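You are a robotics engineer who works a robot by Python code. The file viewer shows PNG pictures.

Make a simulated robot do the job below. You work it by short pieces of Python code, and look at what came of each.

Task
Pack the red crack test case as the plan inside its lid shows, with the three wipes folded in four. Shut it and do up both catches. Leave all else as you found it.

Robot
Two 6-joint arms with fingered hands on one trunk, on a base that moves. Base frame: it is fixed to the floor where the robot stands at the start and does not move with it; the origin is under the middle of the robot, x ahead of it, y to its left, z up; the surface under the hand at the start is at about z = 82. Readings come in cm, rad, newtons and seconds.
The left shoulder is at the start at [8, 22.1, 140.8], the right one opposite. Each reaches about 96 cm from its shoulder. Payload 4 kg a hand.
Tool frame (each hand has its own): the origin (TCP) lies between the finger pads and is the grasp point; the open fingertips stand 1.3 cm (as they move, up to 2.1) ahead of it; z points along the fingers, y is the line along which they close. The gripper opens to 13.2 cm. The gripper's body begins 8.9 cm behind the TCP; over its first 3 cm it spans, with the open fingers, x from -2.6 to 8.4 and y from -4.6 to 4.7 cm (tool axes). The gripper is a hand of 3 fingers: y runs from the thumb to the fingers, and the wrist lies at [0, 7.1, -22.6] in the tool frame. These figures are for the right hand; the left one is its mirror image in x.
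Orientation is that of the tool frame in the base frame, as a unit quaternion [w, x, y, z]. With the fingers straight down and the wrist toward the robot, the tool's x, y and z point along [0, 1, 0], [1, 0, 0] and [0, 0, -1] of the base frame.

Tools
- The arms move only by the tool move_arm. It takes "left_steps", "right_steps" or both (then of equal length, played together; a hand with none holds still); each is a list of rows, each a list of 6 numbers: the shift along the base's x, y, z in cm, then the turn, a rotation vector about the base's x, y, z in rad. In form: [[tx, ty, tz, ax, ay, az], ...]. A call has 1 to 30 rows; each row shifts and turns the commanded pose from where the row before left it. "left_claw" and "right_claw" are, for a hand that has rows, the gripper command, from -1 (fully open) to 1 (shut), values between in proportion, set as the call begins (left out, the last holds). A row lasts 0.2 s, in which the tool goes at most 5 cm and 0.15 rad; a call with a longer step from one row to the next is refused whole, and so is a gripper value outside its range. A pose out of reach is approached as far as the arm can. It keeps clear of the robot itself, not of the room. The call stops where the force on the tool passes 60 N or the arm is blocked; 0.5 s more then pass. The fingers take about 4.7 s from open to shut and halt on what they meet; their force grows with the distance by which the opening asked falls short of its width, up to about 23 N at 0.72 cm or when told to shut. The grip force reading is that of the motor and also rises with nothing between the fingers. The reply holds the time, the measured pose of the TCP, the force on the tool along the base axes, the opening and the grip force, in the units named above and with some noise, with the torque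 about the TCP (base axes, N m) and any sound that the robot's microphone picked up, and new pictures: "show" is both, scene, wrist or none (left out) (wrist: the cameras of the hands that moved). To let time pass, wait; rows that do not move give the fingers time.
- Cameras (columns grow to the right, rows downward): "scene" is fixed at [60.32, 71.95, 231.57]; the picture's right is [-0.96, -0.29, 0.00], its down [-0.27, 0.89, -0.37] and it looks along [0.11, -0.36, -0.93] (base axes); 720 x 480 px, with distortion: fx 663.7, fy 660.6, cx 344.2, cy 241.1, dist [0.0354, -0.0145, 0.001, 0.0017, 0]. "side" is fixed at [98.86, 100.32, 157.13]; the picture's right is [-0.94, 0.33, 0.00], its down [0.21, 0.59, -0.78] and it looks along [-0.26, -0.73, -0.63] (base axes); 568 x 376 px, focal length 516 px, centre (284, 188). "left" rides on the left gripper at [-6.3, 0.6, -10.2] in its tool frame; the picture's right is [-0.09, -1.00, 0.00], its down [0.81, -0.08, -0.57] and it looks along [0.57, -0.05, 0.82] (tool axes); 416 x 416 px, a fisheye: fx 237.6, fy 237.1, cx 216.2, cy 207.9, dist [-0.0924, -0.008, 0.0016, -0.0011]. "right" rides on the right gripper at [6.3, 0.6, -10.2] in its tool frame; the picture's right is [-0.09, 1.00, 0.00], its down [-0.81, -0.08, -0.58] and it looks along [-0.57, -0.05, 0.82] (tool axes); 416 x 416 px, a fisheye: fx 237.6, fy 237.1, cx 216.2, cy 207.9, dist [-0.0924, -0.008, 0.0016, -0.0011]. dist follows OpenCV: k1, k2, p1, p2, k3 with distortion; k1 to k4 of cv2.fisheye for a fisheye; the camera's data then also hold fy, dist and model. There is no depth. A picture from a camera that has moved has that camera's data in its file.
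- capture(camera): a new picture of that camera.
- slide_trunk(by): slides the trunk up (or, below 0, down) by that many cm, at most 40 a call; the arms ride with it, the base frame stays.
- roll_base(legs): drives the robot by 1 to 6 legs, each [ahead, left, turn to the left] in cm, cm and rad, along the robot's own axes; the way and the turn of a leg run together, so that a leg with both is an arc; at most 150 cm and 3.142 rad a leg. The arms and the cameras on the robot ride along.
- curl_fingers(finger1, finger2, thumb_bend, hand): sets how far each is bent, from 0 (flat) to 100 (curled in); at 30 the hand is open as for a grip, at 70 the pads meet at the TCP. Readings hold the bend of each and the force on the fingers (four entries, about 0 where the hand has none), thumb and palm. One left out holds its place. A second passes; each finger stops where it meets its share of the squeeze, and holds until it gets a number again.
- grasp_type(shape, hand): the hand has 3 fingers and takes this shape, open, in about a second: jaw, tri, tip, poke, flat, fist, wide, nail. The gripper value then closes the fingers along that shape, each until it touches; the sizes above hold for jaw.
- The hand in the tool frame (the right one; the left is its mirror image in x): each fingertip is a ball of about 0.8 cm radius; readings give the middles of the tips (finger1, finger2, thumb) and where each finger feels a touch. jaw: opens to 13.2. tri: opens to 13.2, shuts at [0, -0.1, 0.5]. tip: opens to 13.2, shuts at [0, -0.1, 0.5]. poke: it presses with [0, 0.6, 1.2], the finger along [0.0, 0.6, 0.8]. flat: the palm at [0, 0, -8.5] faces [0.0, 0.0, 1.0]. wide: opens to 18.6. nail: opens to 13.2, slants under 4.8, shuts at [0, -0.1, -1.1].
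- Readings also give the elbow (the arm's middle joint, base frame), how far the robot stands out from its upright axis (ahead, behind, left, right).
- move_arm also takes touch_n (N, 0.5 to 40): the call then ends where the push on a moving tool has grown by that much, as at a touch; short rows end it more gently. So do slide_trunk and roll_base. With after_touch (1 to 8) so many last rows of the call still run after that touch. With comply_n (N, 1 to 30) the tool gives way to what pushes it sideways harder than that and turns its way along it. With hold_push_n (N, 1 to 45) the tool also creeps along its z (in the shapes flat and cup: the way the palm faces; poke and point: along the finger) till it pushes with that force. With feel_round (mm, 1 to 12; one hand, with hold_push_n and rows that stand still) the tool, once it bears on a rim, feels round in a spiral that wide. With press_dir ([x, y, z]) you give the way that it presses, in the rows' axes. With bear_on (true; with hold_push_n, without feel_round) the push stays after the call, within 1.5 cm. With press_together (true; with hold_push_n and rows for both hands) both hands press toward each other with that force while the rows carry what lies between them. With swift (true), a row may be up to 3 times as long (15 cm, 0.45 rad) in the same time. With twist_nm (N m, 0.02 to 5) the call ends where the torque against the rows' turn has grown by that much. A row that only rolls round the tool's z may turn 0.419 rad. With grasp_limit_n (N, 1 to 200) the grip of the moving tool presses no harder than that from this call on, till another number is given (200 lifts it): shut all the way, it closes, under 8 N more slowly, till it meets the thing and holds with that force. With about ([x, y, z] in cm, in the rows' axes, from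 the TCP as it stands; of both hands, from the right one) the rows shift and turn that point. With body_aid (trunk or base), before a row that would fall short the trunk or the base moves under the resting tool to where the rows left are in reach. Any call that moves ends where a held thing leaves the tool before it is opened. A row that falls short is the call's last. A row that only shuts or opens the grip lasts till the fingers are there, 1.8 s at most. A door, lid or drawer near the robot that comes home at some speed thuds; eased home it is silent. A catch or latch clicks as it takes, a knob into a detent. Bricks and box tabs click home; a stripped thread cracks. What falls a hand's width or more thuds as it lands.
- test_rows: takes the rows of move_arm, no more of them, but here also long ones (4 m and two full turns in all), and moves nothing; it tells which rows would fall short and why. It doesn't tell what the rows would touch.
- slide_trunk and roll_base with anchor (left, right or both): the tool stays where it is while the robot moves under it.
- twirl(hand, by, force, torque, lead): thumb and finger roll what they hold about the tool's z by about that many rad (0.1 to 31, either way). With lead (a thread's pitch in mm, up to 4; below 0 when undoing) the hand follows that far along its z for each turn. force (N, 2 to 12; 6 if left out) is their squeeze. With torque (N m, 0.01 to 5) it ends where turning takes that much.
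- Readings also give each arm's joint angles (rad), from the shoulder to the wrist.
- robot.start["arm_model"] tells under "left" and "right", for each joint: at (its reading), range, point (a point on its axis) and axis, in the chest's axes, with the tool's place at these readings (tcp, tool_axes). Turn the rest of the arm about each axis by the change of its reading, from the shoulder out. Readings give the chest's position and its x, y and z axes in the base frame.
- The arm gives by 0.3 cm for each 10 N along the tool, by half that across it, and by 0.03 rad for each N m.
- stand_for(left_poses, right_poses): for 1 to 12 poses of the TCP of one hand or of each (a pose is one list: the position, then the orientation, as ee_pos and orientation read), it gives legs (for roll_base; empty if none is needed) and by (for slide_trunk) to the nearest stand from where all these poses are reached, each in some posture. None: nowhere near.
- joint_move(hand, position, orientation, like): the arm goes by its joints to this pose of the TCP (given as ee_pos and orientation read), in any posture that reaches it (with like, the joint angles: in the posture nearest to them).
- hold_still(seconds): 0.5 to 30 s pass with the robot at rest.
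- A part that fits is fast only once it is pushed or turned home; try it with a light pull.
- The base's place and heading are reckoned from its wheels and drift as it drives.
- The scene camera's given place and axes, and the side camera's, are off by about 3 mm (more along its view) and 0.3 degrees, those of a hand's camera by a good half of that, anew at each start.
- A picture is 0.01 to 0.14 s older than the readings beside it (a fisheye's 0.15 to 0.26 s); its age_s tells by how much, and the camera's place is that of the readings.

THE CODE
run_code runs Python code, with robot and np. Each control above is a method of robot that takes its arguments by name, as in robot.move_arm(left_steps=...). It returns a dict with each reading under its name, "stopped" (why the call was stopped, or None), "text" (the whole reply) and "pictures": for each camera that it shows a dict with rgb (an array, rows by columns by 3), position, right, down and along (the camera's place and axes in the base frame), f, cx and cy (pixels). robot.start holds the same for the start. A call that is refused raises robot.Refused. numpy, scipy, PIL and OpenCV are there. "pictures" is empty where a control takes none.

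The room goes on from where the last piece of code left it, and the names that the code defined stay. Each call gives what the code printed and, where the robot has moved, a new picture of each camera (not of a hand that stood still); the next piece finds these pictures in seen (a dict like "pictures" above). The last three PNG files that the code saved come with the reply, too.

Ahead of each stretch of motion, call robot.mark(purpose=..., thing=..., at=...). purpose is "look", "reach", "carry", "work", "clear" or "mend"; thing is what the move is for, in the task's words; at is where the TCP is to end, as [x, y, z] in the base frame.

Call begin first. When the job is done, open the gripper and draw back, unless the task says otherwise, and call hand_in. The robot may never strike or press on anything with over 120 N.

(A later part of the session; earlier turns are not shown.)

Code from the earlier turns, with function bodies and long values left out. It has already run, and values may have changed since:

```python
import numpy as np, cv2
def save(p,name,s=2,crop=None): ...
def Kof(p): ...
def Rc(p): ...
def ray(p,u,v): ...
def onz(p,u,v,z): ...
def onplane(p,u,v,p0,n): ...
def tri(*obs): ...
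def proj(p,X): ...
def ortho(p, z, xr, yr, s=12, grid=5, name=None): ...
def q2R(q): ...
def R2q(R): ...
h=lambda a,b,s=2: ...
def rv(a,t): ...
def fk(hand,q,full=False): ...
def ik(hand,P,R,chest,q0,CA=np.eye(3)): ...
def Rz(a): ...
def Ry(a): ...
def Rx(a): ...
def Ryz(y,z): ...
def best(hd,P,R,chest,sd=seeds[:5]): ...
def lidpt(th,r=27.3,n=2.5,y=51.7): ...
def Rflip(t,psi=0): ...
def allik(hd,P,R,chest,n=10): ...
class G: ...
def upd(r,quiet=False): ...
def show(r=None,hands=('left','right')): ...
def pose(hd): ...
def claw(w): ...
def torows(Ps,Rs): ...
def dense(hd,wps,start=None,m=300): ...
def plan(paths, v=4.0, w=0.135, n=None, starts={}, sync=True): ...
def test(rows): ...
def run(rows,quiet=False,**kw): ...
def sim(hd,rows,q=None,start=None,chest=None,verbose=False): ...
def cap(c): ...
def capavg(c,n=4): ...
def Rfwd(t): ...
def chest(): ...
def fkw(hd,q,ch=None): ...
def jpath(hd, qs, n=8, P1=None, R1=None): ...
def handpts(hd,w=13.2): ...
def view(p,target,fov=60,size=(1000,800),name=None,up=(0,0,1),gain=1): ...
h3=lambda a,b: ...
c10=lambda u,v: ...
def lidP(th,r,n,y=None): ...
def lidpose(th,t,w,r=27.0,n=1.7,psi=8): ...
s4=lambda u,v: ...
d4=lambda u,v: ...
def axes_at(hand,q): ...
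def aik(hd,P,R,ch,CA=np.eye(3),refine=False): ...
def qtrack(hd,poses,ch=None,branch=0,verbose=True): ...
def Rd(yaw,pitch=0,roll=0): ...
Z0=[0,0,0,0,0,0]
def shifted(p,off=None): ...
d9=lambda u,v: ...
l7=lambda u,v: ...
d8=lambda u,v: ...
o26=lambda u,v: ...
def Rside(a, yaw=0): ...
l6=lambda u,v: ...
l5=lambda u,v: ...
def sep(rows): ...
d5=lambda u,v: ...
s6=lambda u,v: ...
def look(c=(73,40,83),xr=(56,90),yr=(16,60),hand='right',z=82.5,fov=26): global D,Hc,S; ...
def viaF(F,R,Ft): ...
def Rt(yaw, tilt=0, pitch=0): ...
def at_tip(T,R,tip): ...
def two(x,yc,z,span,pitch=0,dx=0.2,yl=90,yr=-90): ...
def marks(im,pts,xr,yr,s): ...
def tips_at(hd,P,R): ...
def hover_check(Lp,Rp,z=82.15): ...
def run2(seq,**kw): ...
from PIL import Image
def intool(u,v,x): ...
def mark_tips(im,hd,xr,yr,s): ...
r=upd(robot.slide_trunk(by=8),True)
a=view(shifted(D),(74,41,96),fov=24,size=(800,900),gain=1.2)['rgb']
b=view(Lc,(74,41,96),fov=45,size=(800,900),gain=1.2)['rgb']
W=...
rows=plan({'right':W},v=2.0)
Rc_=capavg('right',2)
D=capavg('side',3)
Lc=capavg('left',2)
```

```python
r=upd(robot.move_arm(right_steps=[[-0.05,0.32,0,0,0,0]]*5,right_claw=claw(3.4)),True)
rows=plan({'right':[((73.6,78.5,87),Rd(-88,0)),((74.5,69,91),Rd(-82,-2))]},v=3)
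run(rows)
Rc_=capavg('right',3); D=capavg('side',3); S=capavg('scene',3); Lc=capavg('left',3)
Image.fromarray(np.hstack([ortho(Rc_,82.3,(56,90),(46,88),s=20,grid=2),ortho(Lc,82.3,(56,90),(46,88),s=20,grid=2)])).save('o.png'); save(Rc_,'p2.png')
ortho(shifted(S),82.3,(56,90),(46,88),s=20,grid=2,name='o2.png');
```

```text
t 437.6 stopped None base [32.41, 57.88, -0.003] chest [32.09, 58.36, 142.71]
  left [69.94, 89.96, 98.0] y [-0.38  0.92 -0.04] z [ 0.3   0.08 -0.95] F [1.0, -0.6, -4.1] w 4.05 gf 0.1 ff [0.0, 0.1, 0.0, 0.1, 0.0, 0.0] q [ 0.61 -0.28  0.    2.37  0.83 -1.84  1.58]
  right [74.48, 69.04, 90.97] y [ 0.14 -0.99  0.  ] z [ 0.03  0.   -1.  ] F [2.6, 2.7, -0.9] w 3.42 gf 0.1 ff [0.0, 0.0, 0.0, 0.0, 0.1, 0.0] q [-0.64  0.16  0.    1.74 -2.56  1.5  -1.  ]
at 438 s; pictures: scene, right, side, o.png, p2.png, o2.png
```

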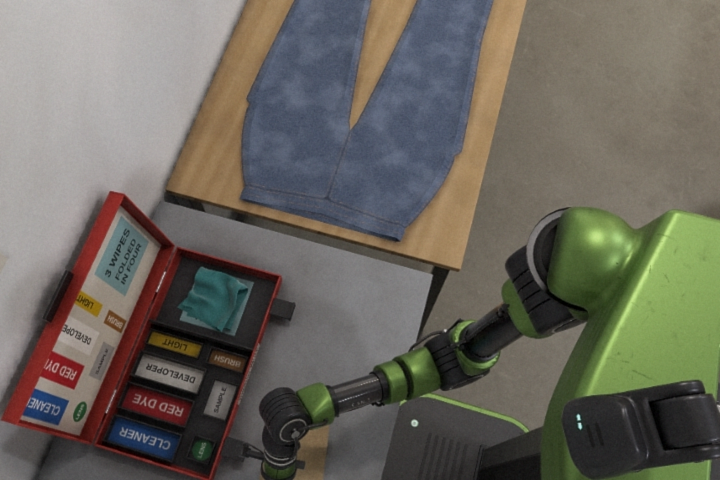

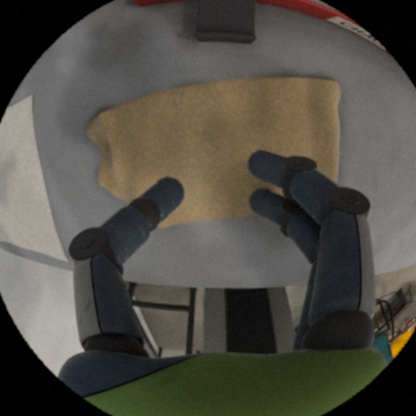

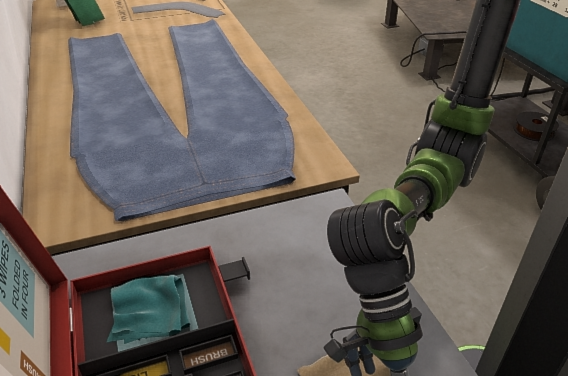

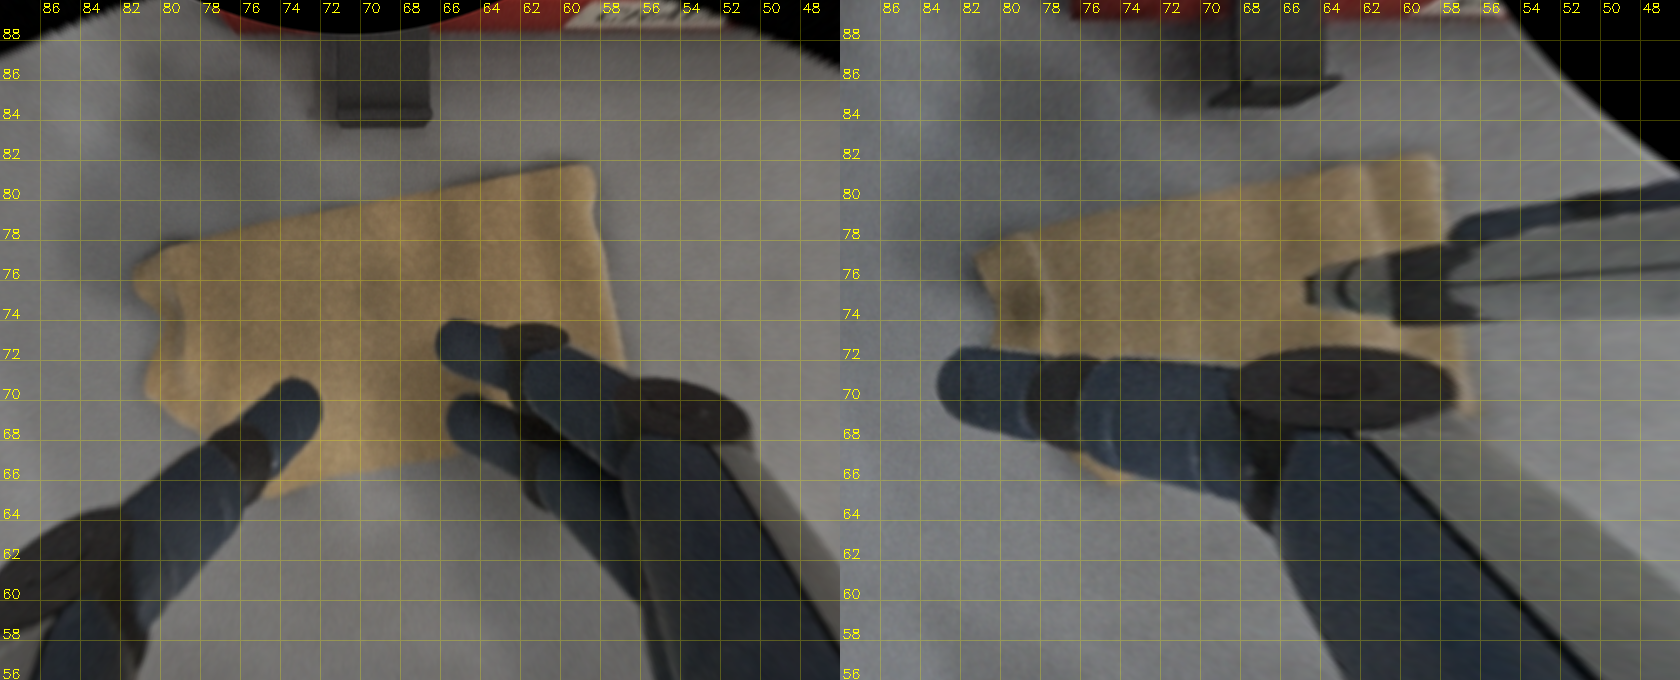

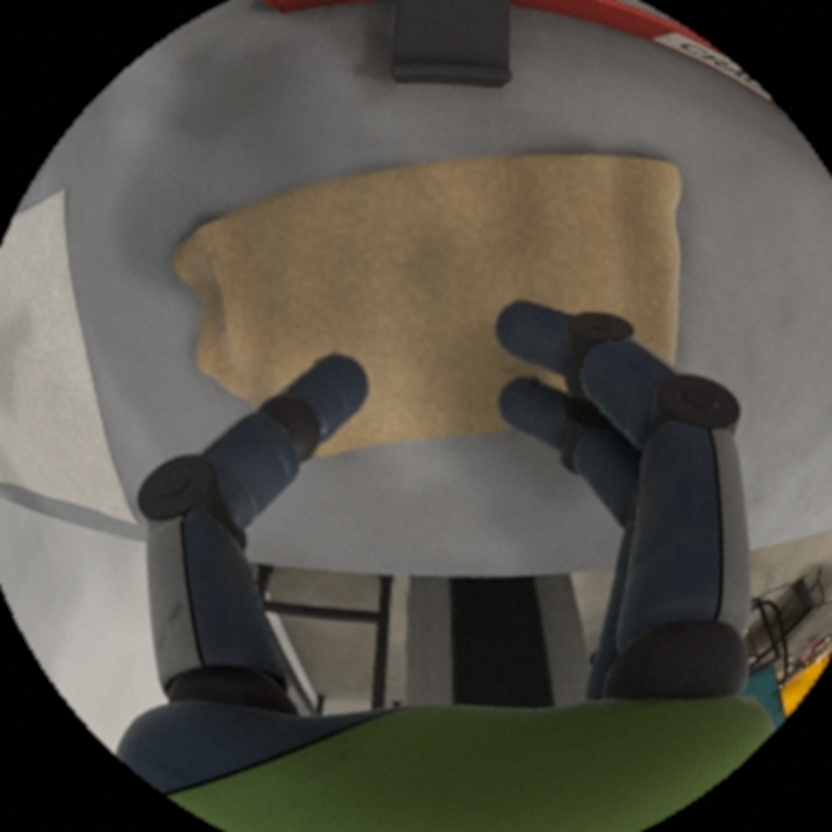

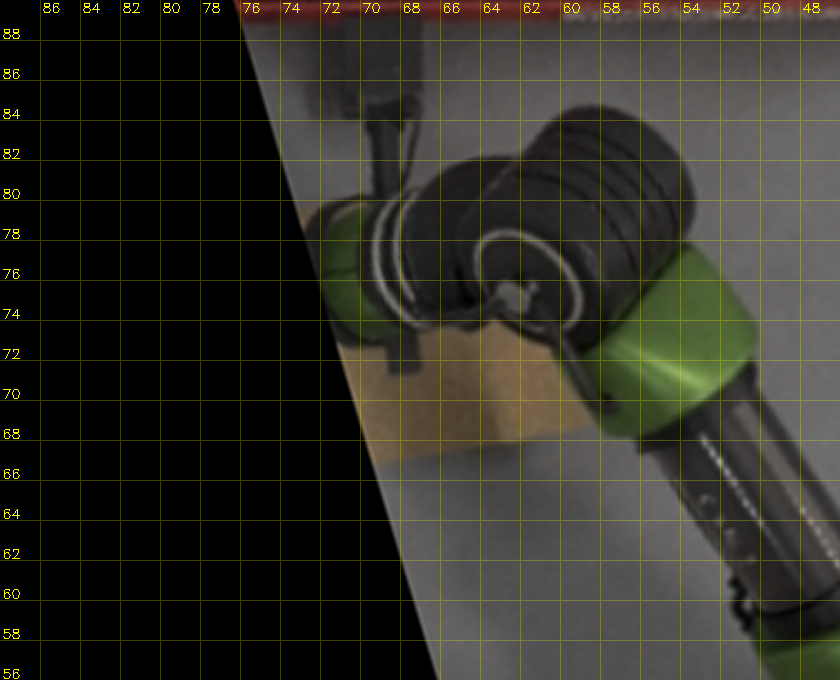

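```python
Rp=Rd(-79.5,0)
robot.mark(purpose='reach',thing='tan wipe',at=[73.6,68.8,83.5])
rows=plan({'right':[((73.7,68.8,86.5),Rp),((73.6,68.8,84.0),Rp)]},v=2.2)
run(rows,True,right_claw=claw(3.8))
r=upd(robot.move_arm(right_steps=[Z0]*4,hold_push_n=5),True); print(r['right_ee_pos'],r['right_contact_force'])
r=upd(robot.move_arm(right_steps=[Z0]*4,hold_push_n=5,right_claw=1),True); print(r['right_ee_pos'],r['right_contact_force'],r['right_gripper_width'],r['right_gripper_force'],r['right_fingertips'])
save(cap('right'),'p1.png')
assert r['right_gripper_force']>15
robot.mark(purpose='work',thing='tan wipe',at=[77,64,100])
rows=plan({'right':[((73.7,68.8,90),Rp),((74.5,67.5,96),Rd(-84,-1)),((77,64,100),Rt(-89,3,-3))]},v=2.4)
run(rows)
Rc_=capavg('right',2); Lc=capavg('left',2); D=capavg('side',2)
a=view(shifted(D),(77,64,94),fov=22,size=(800,800),gain=1.2)['rgb']; b=view(Lc,(77,64,93),fov=55,size=(800,800),gain=1.2)['rgb']
Image.fromarray(np.hstack([a,b])).save('v.png'); save(Rc_,'p2.png')
```

```text
[73.6, 68.72, 83.45] [3.1, 1.3, 7.4]
[73.63, 68.78, 83.44] [1.9, 2.9, 4.5] 0.0 22.8 [[1.23, 0.41, 0.5], [-1.13, 0.6, 0.46], [0.02, -0.79, 0.39]]
t 446.4 stopped None base [32.41, 57.88, -0.003] chest [32.1, 58.35, 142.71]
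  left [69.94, 89.95, 98.0] y [-0.38  0.92 -0.04] z [ 0.3   0.08 -0.95] F [1.5, 0.1, -4.0] w 4.05 gf 0.0 ff [0.0, 0.0, 0.0, 0.1, 0.1, 0.0] q [ 0.61 -0.28  0.    2.37  0.83 -1.84  1.58]
  right [76.96, 64.02, 99.79] y [ 0.03 -1.   -0.05] z [ 0.05  0.05 -1.  ] F [2.7, 2.1, -1.3] w 0.0 gf 22.9 ff [0.0, 0.0, 0.0, 0.0, 0.0, 0.0] q [-0.5   0.18  0.    1.97 -2.51  1.68 -0.89]
at 447 s; pictures: scene, right, side, p1.png, v.png, p2.png
```

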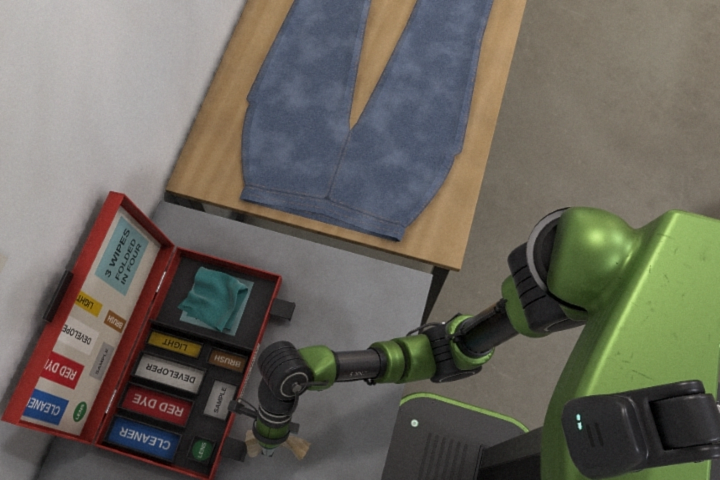

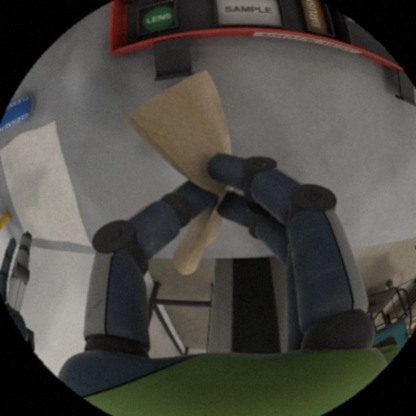

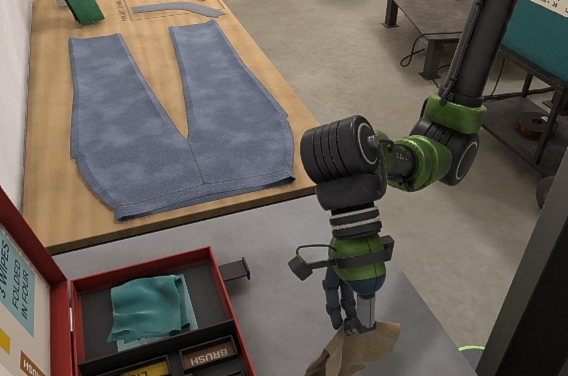

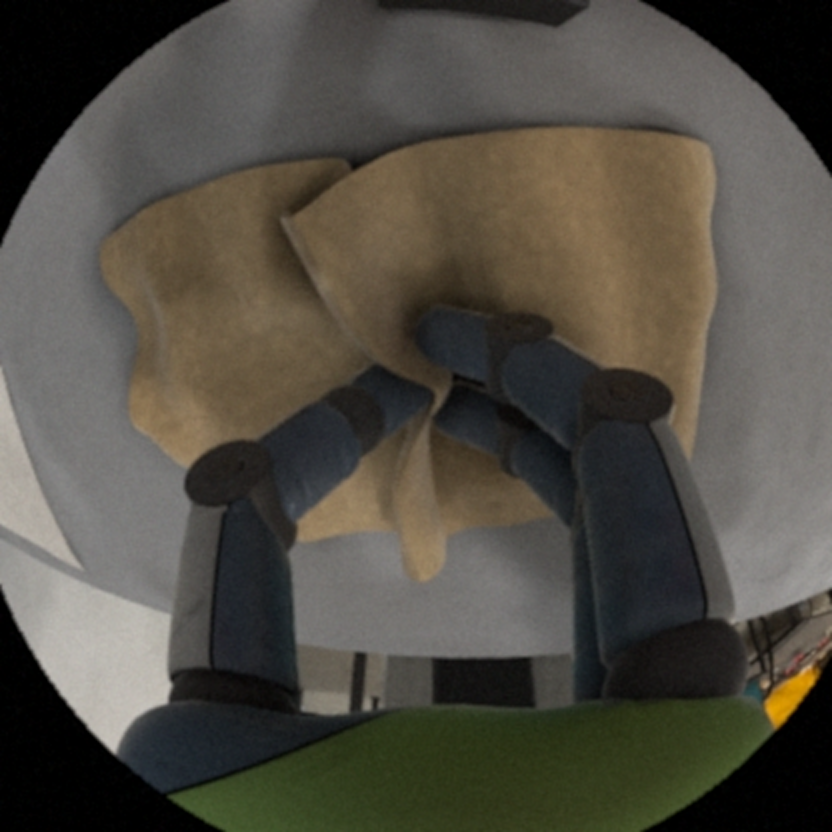

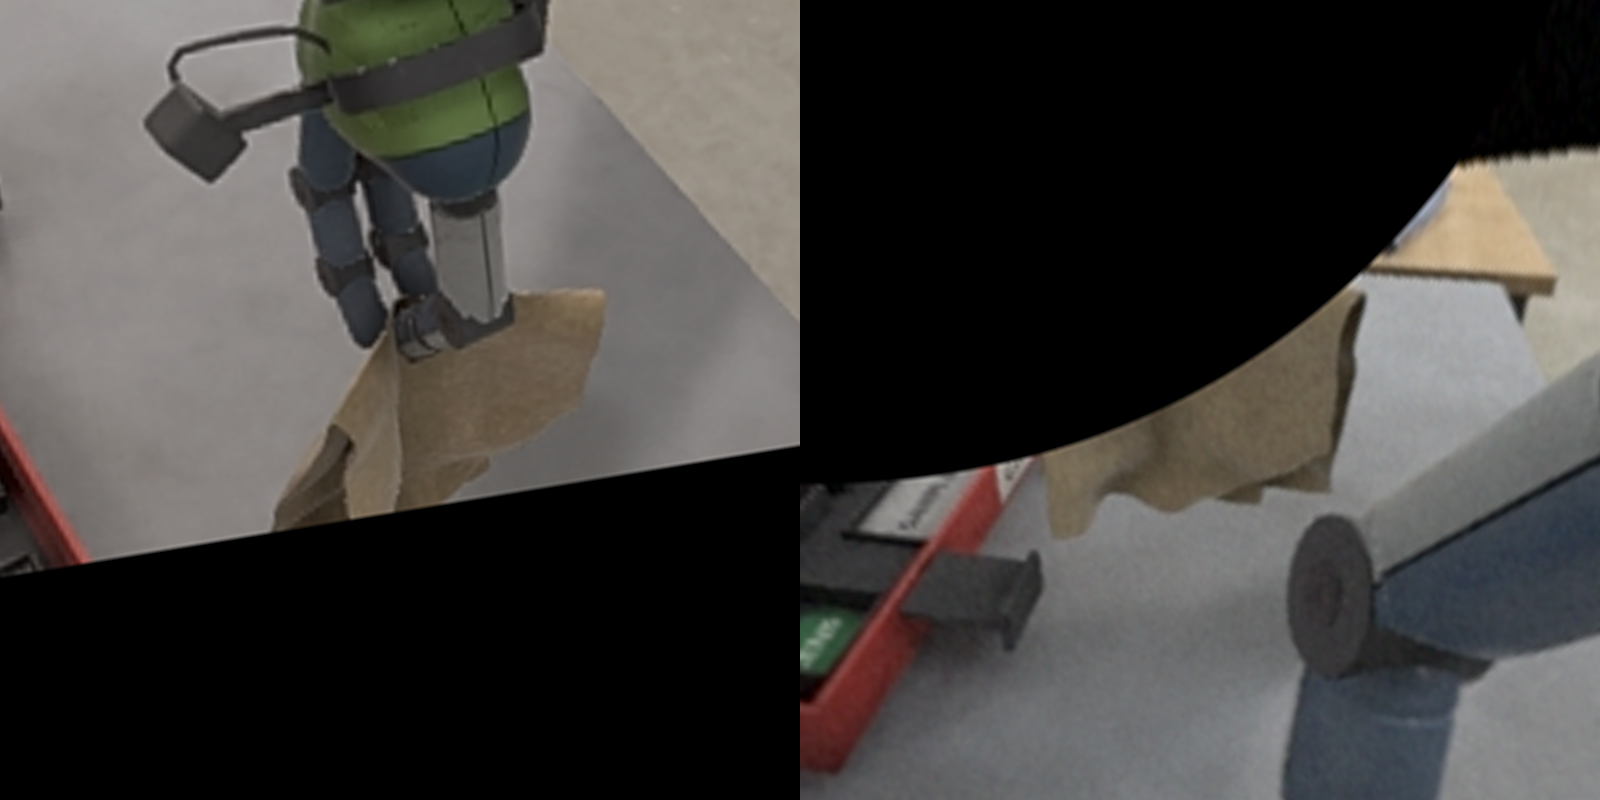

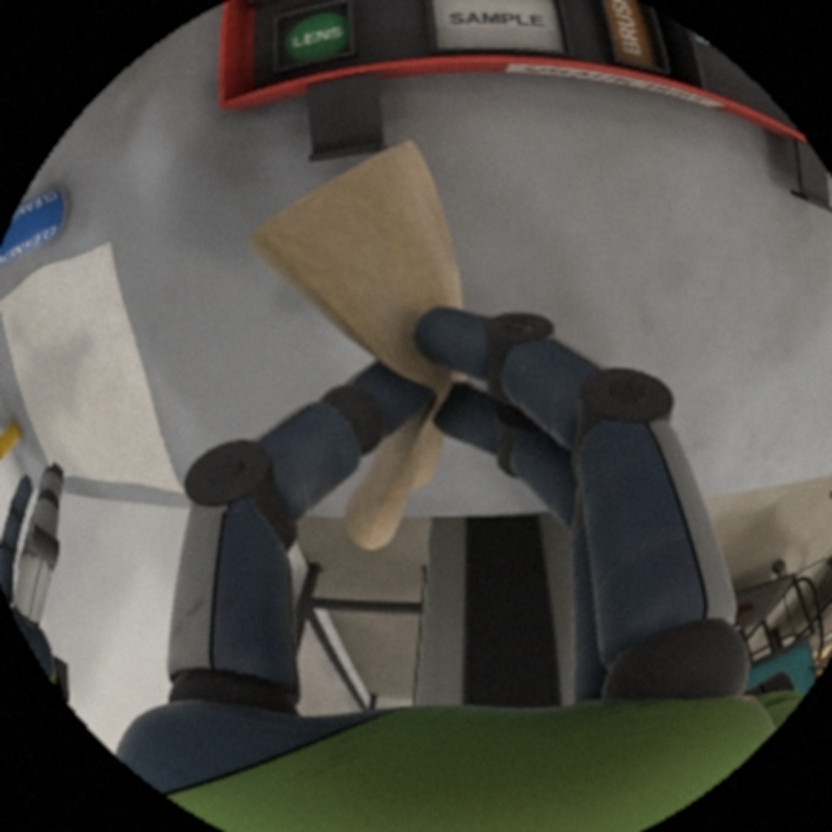

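```python
Lc=capavg('left',8)
v=view(Lc,(73.5,65.5,90),fov=26,size=(1000,800),gain=1.0)
im=v['rgb'].astype(float); im=np.clip((im-40)*2.2,0,255).astype(np.uint8); Image.fromarray(im).save('v.png')
S=capavg('scene',4); view(shifted(S),(76,64,93),fov=10,name='v2.png',gain=1.3);
```

```text
at 447 s; pictures: v.png, v2.png
```

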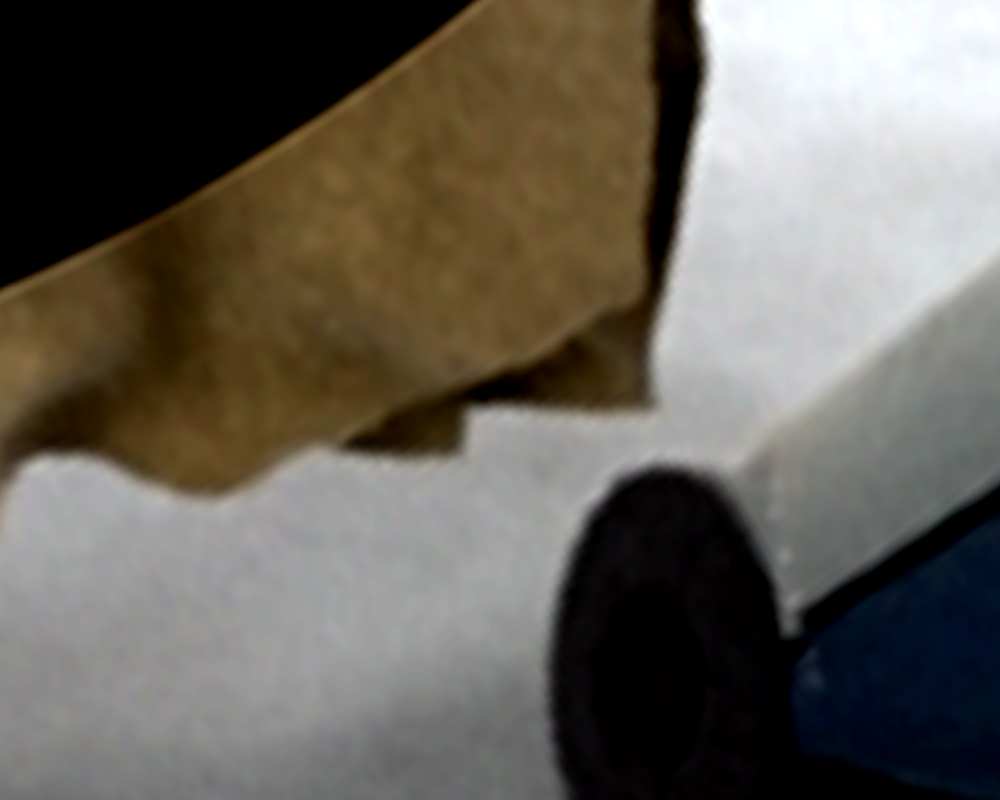

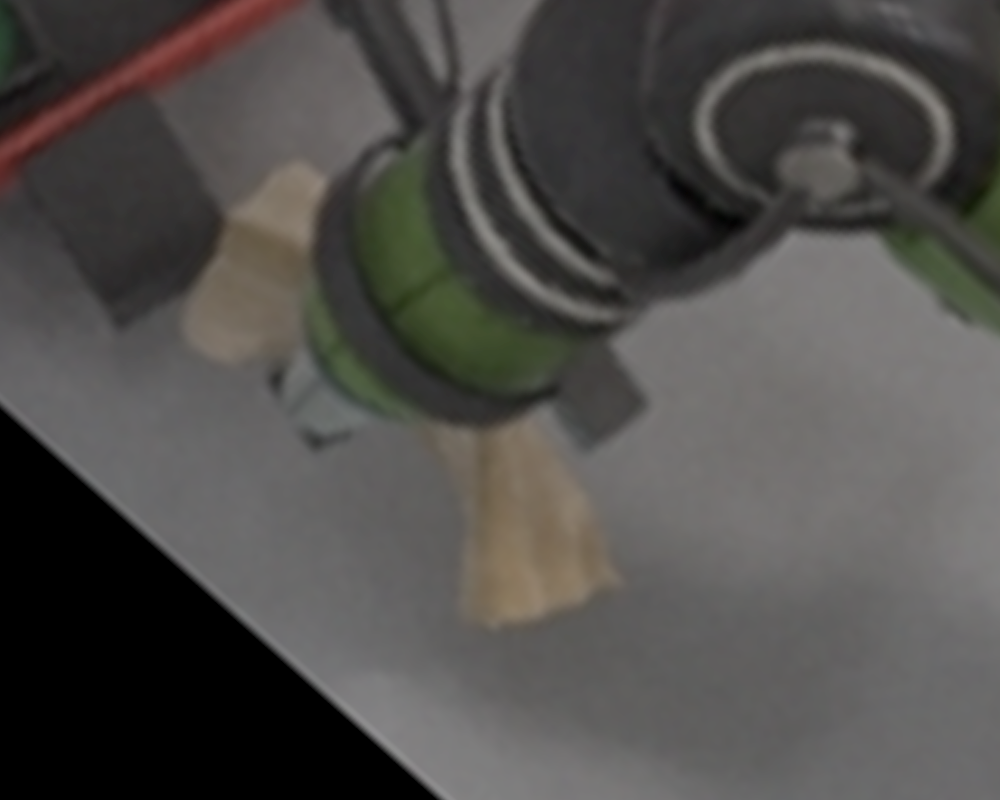

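```python
robot.mark(purpose='mend',thing='tan wipe',at=[77,64,102])
ys=[0,3.5,-3.5,0,4,-4,0,4,-4,0,0]
rows=[[0,ys[i+1]-ys[i],0.7 if i<3 else 0,0,0,0] for i in range(len(ys)-1)]
r=upd(robot.move_arm(right_steps=rows,swift=True,show='both'))
p0=r['pictures']
robot.hold_still(seconds=0.8)
Lc=capavg('left',6); D=capavg('side',2)
v=view(Lc,(75,65.5,92),fov=36,size=(1000,800),gain=1.0)
im=v['rgb'].astype(float); im=np.clip((im-40)*2.0,0,255).astype(np.uint8); Image.fromarray(im).save('v.png')
view(shifted(D),(77,64,96),fov=20,name='v2.png',gain=1.2);
```

```text
t 449.3 stopped None base [32.41, 57.88, -0.003] chest [32.11, 58.35, 142.71]
  left [69.95, 89.96, 98.0] y [-0.38  0.92 -0.04] z [ 0.3   0.08 -0.95] F [1.3, -0.2, -3.9] w 4.05 gf 0.2 ff [0.0, 0.0, 0.1, 0.1, 0.0, 0.0] q [ 0.61 -0.28  0.    2.37  0.83 -1.84  1.58]
  right [76.97, 63.98, 101.85] y [ 0.03 -1.   -0.05] z [ 0.05  0.05 -1.  ] F [3.1, 2.0, -0.7] w 0.0 gf 22.5 ff [0.0, 0.1, 0.0, 0.0, 0.0, 0.1] q [-0.5   0.2   0.    2.01 -2.51  1.73 -0.85]
at 452 s; pictures: scene, right, side, v.png, v2.png
```

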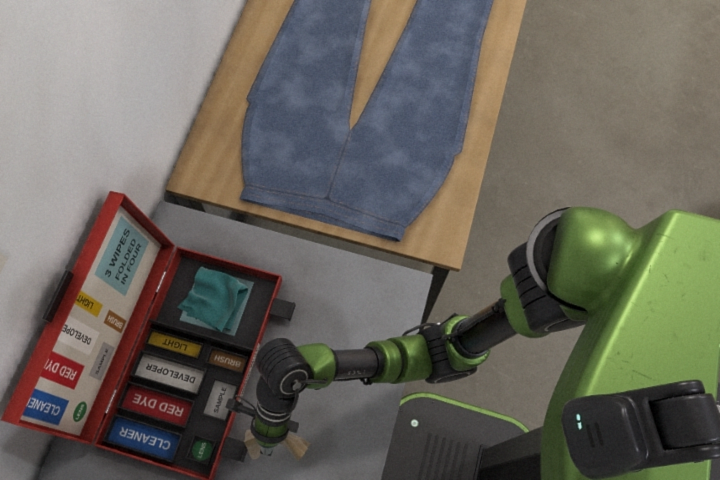

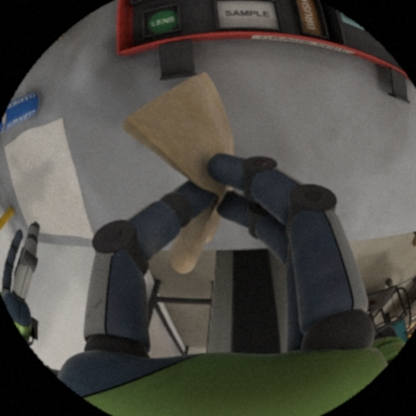

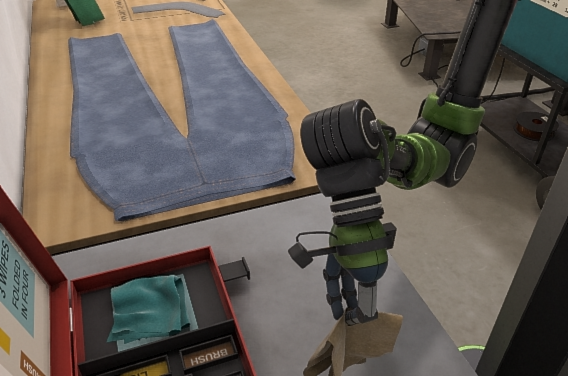

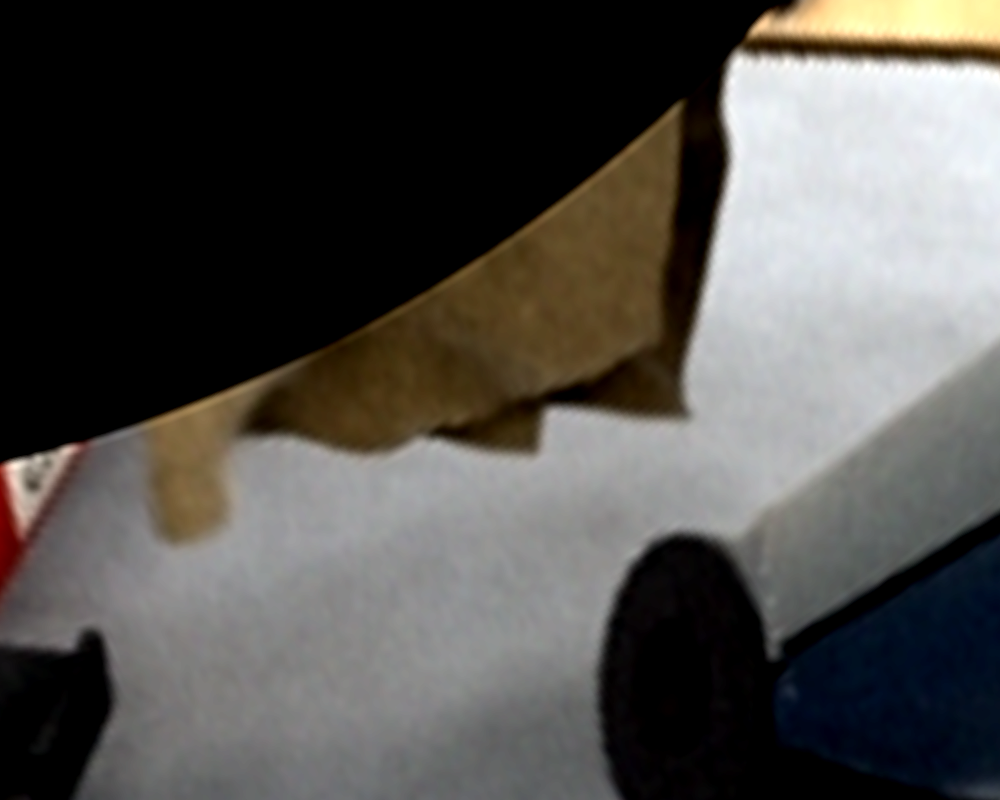

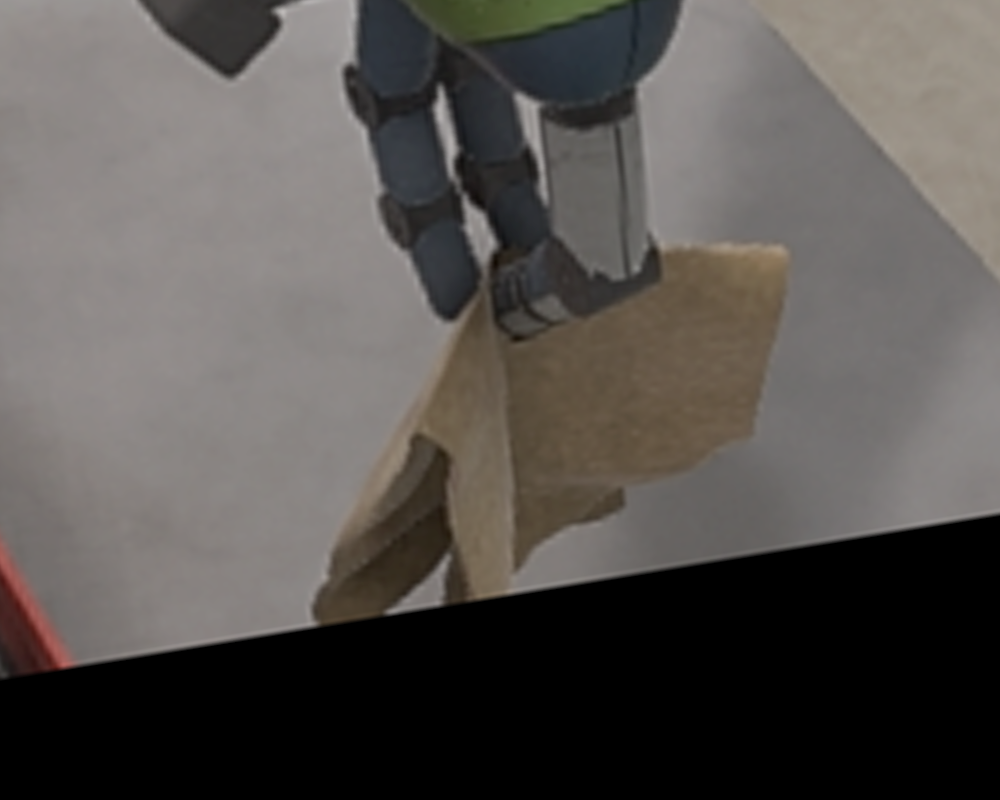

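```python
vl=view(Lc,(75,65.5,92),fov=36,size=(1000,800)); vd=view(shifted(D),(77,64,96),fov=20)
S=capavg('scene',4); vs=view(shifted(S),(76,64,95),fov=10,name='v2.png',gain=1.3); Rc_=capavg('right',3); save(Rc_,'p1.png')
print('B',tri((vl,660,345),(vd,753,435)))
print('C2',tri((vl,538,452),(vd,623,505)))
print('A',tri((vd,785,252),(Rc_,184,272)))
for nm,(u_,v_) in dict(C1=(688,413),E=(365,452),F=(180,540)).items():
    print(nm,[onplane(vl,u_,v_,(0,y,0),np.array([0,1.,0])).round(1) for y in (63,65,67)])
```

```text
B (array([71.67, 68.02, 95.21]), [0.18, 0.18])
C2 (array([74.12, 65.82, 91.02]), [0.06, 0.06])
A (array([ 70.36,  66.9 , 101.25]), [0.04, 0.04])
C1 [array([71. , 63. , 90.3]), array([71.1, 65. , 91.6]), array([71.2, 67. , 93. ])]
E [array([78.5, 63. , 88.6]), array([78. , 65. , 90.1]), array([77.6, 67. , 91.5])]
F [array([83.3, 63. , 85.6]), array([82.5, 65. , 87.2]), array([81.8, 67. , 88.9])]
at 452 s; pictures: v2.png, p1.png
```

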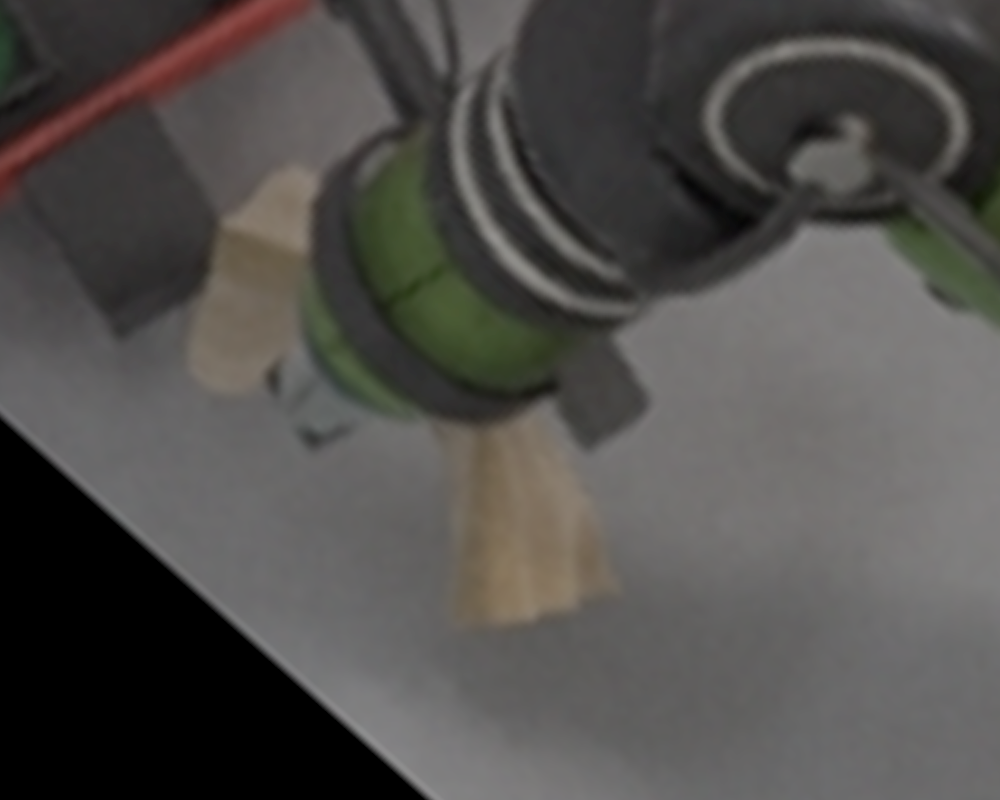

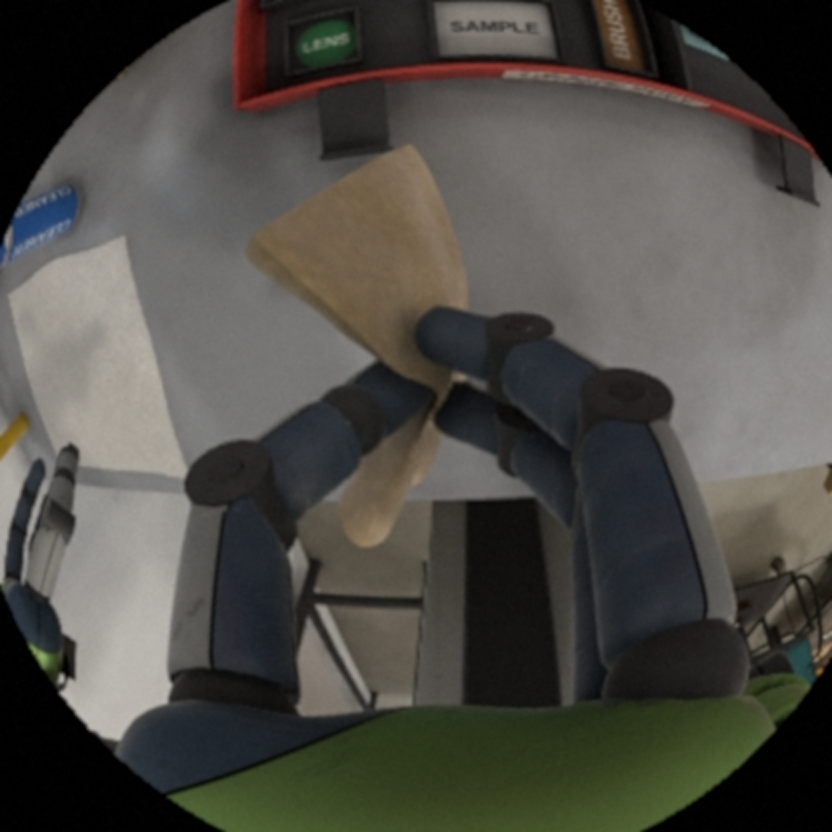

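```python
for pit in (-50,-65,-80):
    print(pit)
    qtrack('left',[((66,70,99),Rt(90,0,pit)),((72,67,96),Rt(90,0,pit)),((72,73,93),Rt(90,0,pit)),((80,67,99),Rt(90,0,pit))])
print(np.array(fkw('left',G.last['left_joint angles'])[2]).round(1)); print(np.array(fkw('right',G.last['right_joint angles'])[2]).round(1))
print([k for k in G.last])
```

```text
-50
    [66 70 99] [-0.34 -0.82  0.    2.47  0.64 -0.76  1.32] marg 0.09 (j3)
    [72 67 96] [-0.39 -0.6   0.    2.31  0.56 -0.78  1.42] marg 0.26 (j3)
    [72 73 93] [-0.01 -0.64  0.    2.23  0.89 -0.95  0.96] marg 0.33 (j3)
    [80 67 99] [-0.26 -0.36  0.    2.25  0.59 -1.    1.41] marg 0.31 (j3)
-65
    [66 70 99] [-0.49 -0.89  0.    2.35  0.83 -0.33  0.97] marg 0.22 (j3)
    [72 67 96] [-0.48 -0.68  0.    2.19  0.74 -0.38  1.07] marg 0.37 (j3)
    [72 73 93] [-0.02 -0.7   0.    2.11  1.25 -0.73  0.43] marg 0.45 (j1)
    [80 67 99] [-0.3  -0.47  0.    2.18  0.75 -0.64  1.07] marg 0.39 (j3)
-80
    [66 70 99] [-0.65 -0.88  0.    2.17  2.78 -0.16 -1.11] marg 0.08 (j4)
    [72 67 96] [-0.54 -0.68  0.    2.03  2.08 -0.18 -0.42] marg 0.47 (j1)
    [72 73 93] [-0.02 -0.69  0.    1.94  1.76 -0.69 -0.24] marg 0.46 (j1)
    [80 67 99] [-0.33 -0.51  0.    2.03  1.32 -0.39  0.34] marg 0.53 (j3)
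[[ 39.6  80.3 153.1]
 [ 39.6  80.3 142.7]
 [ 34.1  76.4 105.7]
 [ 43.4  82.9 107.8]
 [ 59.9  94.6 119.3]
 [ 63.3  90.9 114.4]]
[[ 39.5  36.2 153.1]
 [ 39.5  36.2 142.7]
 [ 49.5  41.5 106.8]
 [ 59.2  46.8 110.3]
 [ 75.6  55.7 124.2]
 [ 75.7  60.5 119. ]]
['stopped', 'text', 'clock', 'left_ee_pos', 'left_orientation', 'left_contact_force', 'left_moment', 'left_gripper_width', 'left_gripper_force', 'left_shape', 'left_bend', 'left_finger forces', 'left_fingertips', 'left_joint angles', 'left_elbow', 'right_ee_pos', 'right_orientation', 'right_contact_force', 'right_moment', 'right_gripper_width', 'right_gripper_force', 'right_shape', 'right_bend', 'right_finger forces', 'right_fingertips', 'right_joint angles', 'right_elbow', "right joints allow a turn about the tool's z of", 'trunk travel left (down, up)', 'robot x, y, heading', 'stands out', 'chest position', 'chest axes', 'pictures']
at 452 s; pictures: none, as the robot has not moved
```

```python
robot.mark(purpose='mend',thing='tan wipe',at=[72,67.5,96])
rows=plan({'left':[((67.5,80,98),Rt(100,-2,-36)),((66.5,68.5,97),Rt(90,0,-50))]})
test(rows); print(sep({'right':[Z0]*len(rows['left']),'left':rows['left']}).min())
run(rows,left_claw=claw(3.0))
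Lc=capavg('left',6); save(Lc,'p1.png')
v=view(Lc,(73,66,95),fov=55,size=(1000,1000),up=(1,0,0.6),gain=1.5,name='v.png')
```

```text
TEST 8 rows: left hand would fall short: row 2, 3, 4, 5, 6, 7, 8 (row 2: the arm would meet the robot's body; short by 0.8 cm and 0.035 rad; another posture of the arm reaches the last pose; with body_aid the robot looks for a place from which the rows are in reach)
left fingertips at the last pose, as now bent (base frame): [[67.7, 71.3, 97.6], [66.2, 71.3, 95.7], [66.8, 65.6, 96.8]]
12.392489661081019
t 452.5 stopped None base [32.41, 57.87, -0.003] chest [32.09, 58.35, 142.71]
  left [68.96, 86.73, 98.04] y [-0.31  0.95 -0.06] z [ 0.4   0.07 -0.91] F [0.9, 0.1, -3.5] w 2.87 gf 0.2 ff [0.0, 0.0, 0.1, 0.0, 0.0, 0.0] q [ 0.58 -0.41  0.    2.43  0.86 -1.74  1.45]
  right [77.02, 64.01, 101.87] y [ 0.03 -1.   -0.05] z [ 0.05  0.05 -1.  ] F [3.2, 2.1, -1.0] w 0.0 gf 23.0 ff [0.1, 0.0, 0.0, 0.1, 0.1, 0.0] q [-0.5   0.2   0.    2.   -2.5   1.73 -0.85]
at 453 s; pictures: scene, left, side, p1.png, v.png
```

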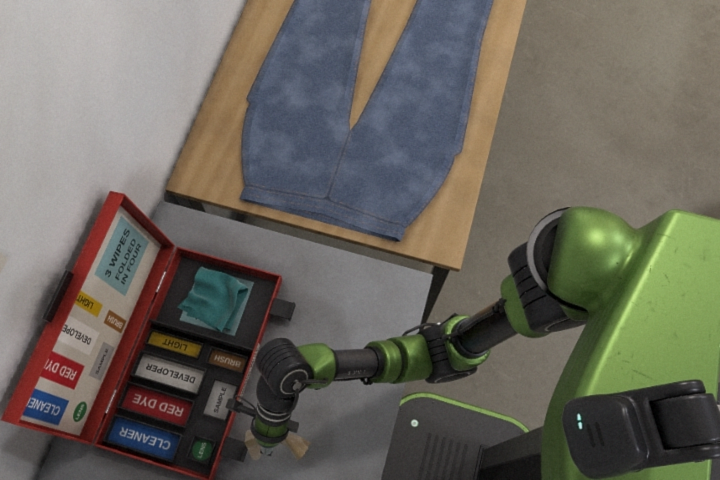

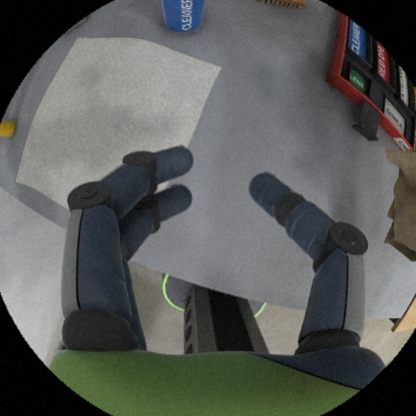

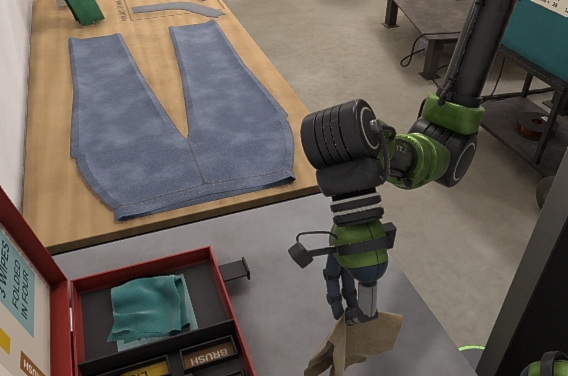

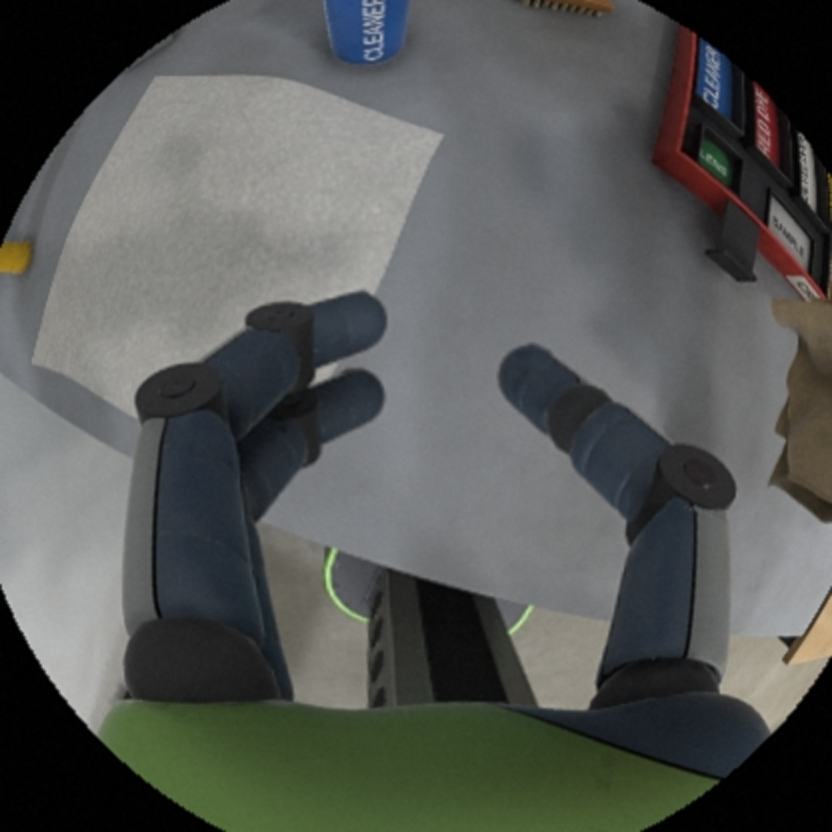

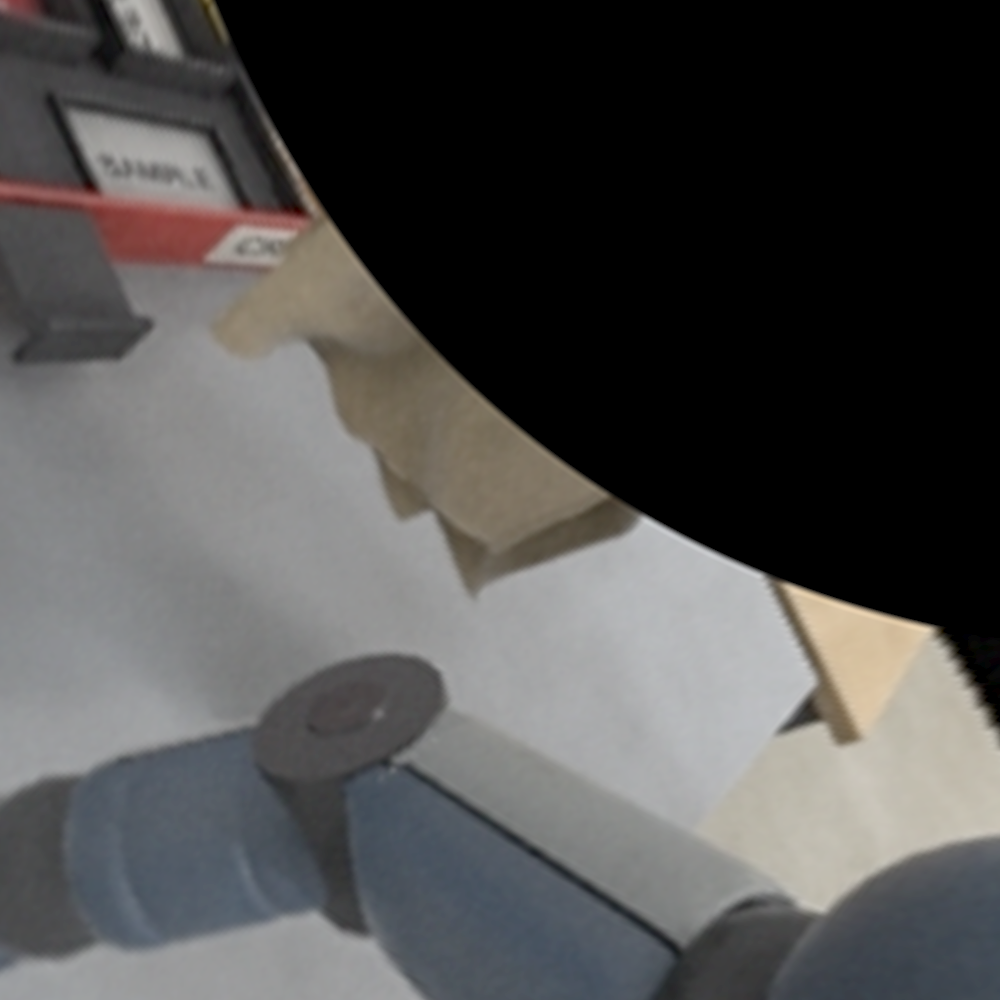

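```python
def go(rows,quiet=False,**kw):
    r=test(rows); t=r['text'] if isinstance(r,dict) else r
    if 'every row is in reach' not in t: print('NOT RUN'); return None
    return run(rows,quiet,**kw)
Rr=pose('right')[1]
rows=plan({'left':[((74,78,99),Rt(98,-2,-32)),((80.5,66.5,99),Rt(90,0,-50))],'right':[((84,63,103.5),Rr),((91,62,104),Rr)]},v=3)
print(sep(rows).min())
if go(rows):
    Lc=capavg('left',6); save(Lc,'p1.png'); D=capavg('side',3)
    v=view(Lc,(87,64,97),fov=55,size=(1000,1000),up=(1,0,0.6),gain=1.5,name='v.png')
    vd=view(shifted(D),(87,64,98),fov=22,name='v2.png',gain=1.2)
```

```text
12.469963913339926
TEST 9 rows: left hand would fall short: row 1, 2, 3, 4, 5, 6, 7, 8, 9 (row 1: the arm would meet the robot's body; short by 0.7 cm and 0.017 rad; another posture of the arm reaches the last pose; with body_aid the robot looks for a place from which the rows are in reach)
left fingertips at the last pose, as now bent (base frame): [[81.6, 68.8, 99.6], [80.1, 68.8, 97.7], [80.8, 64.1, 98.7]]
right fingertips at the last pose, as now bent (base frame): [[92.2, 61.6, 103.6], [89.8, 61.4, 103.4], [90.9, 62.8, 103.7]]
NOT RUN
at 453 s; pictures: scene, side
```

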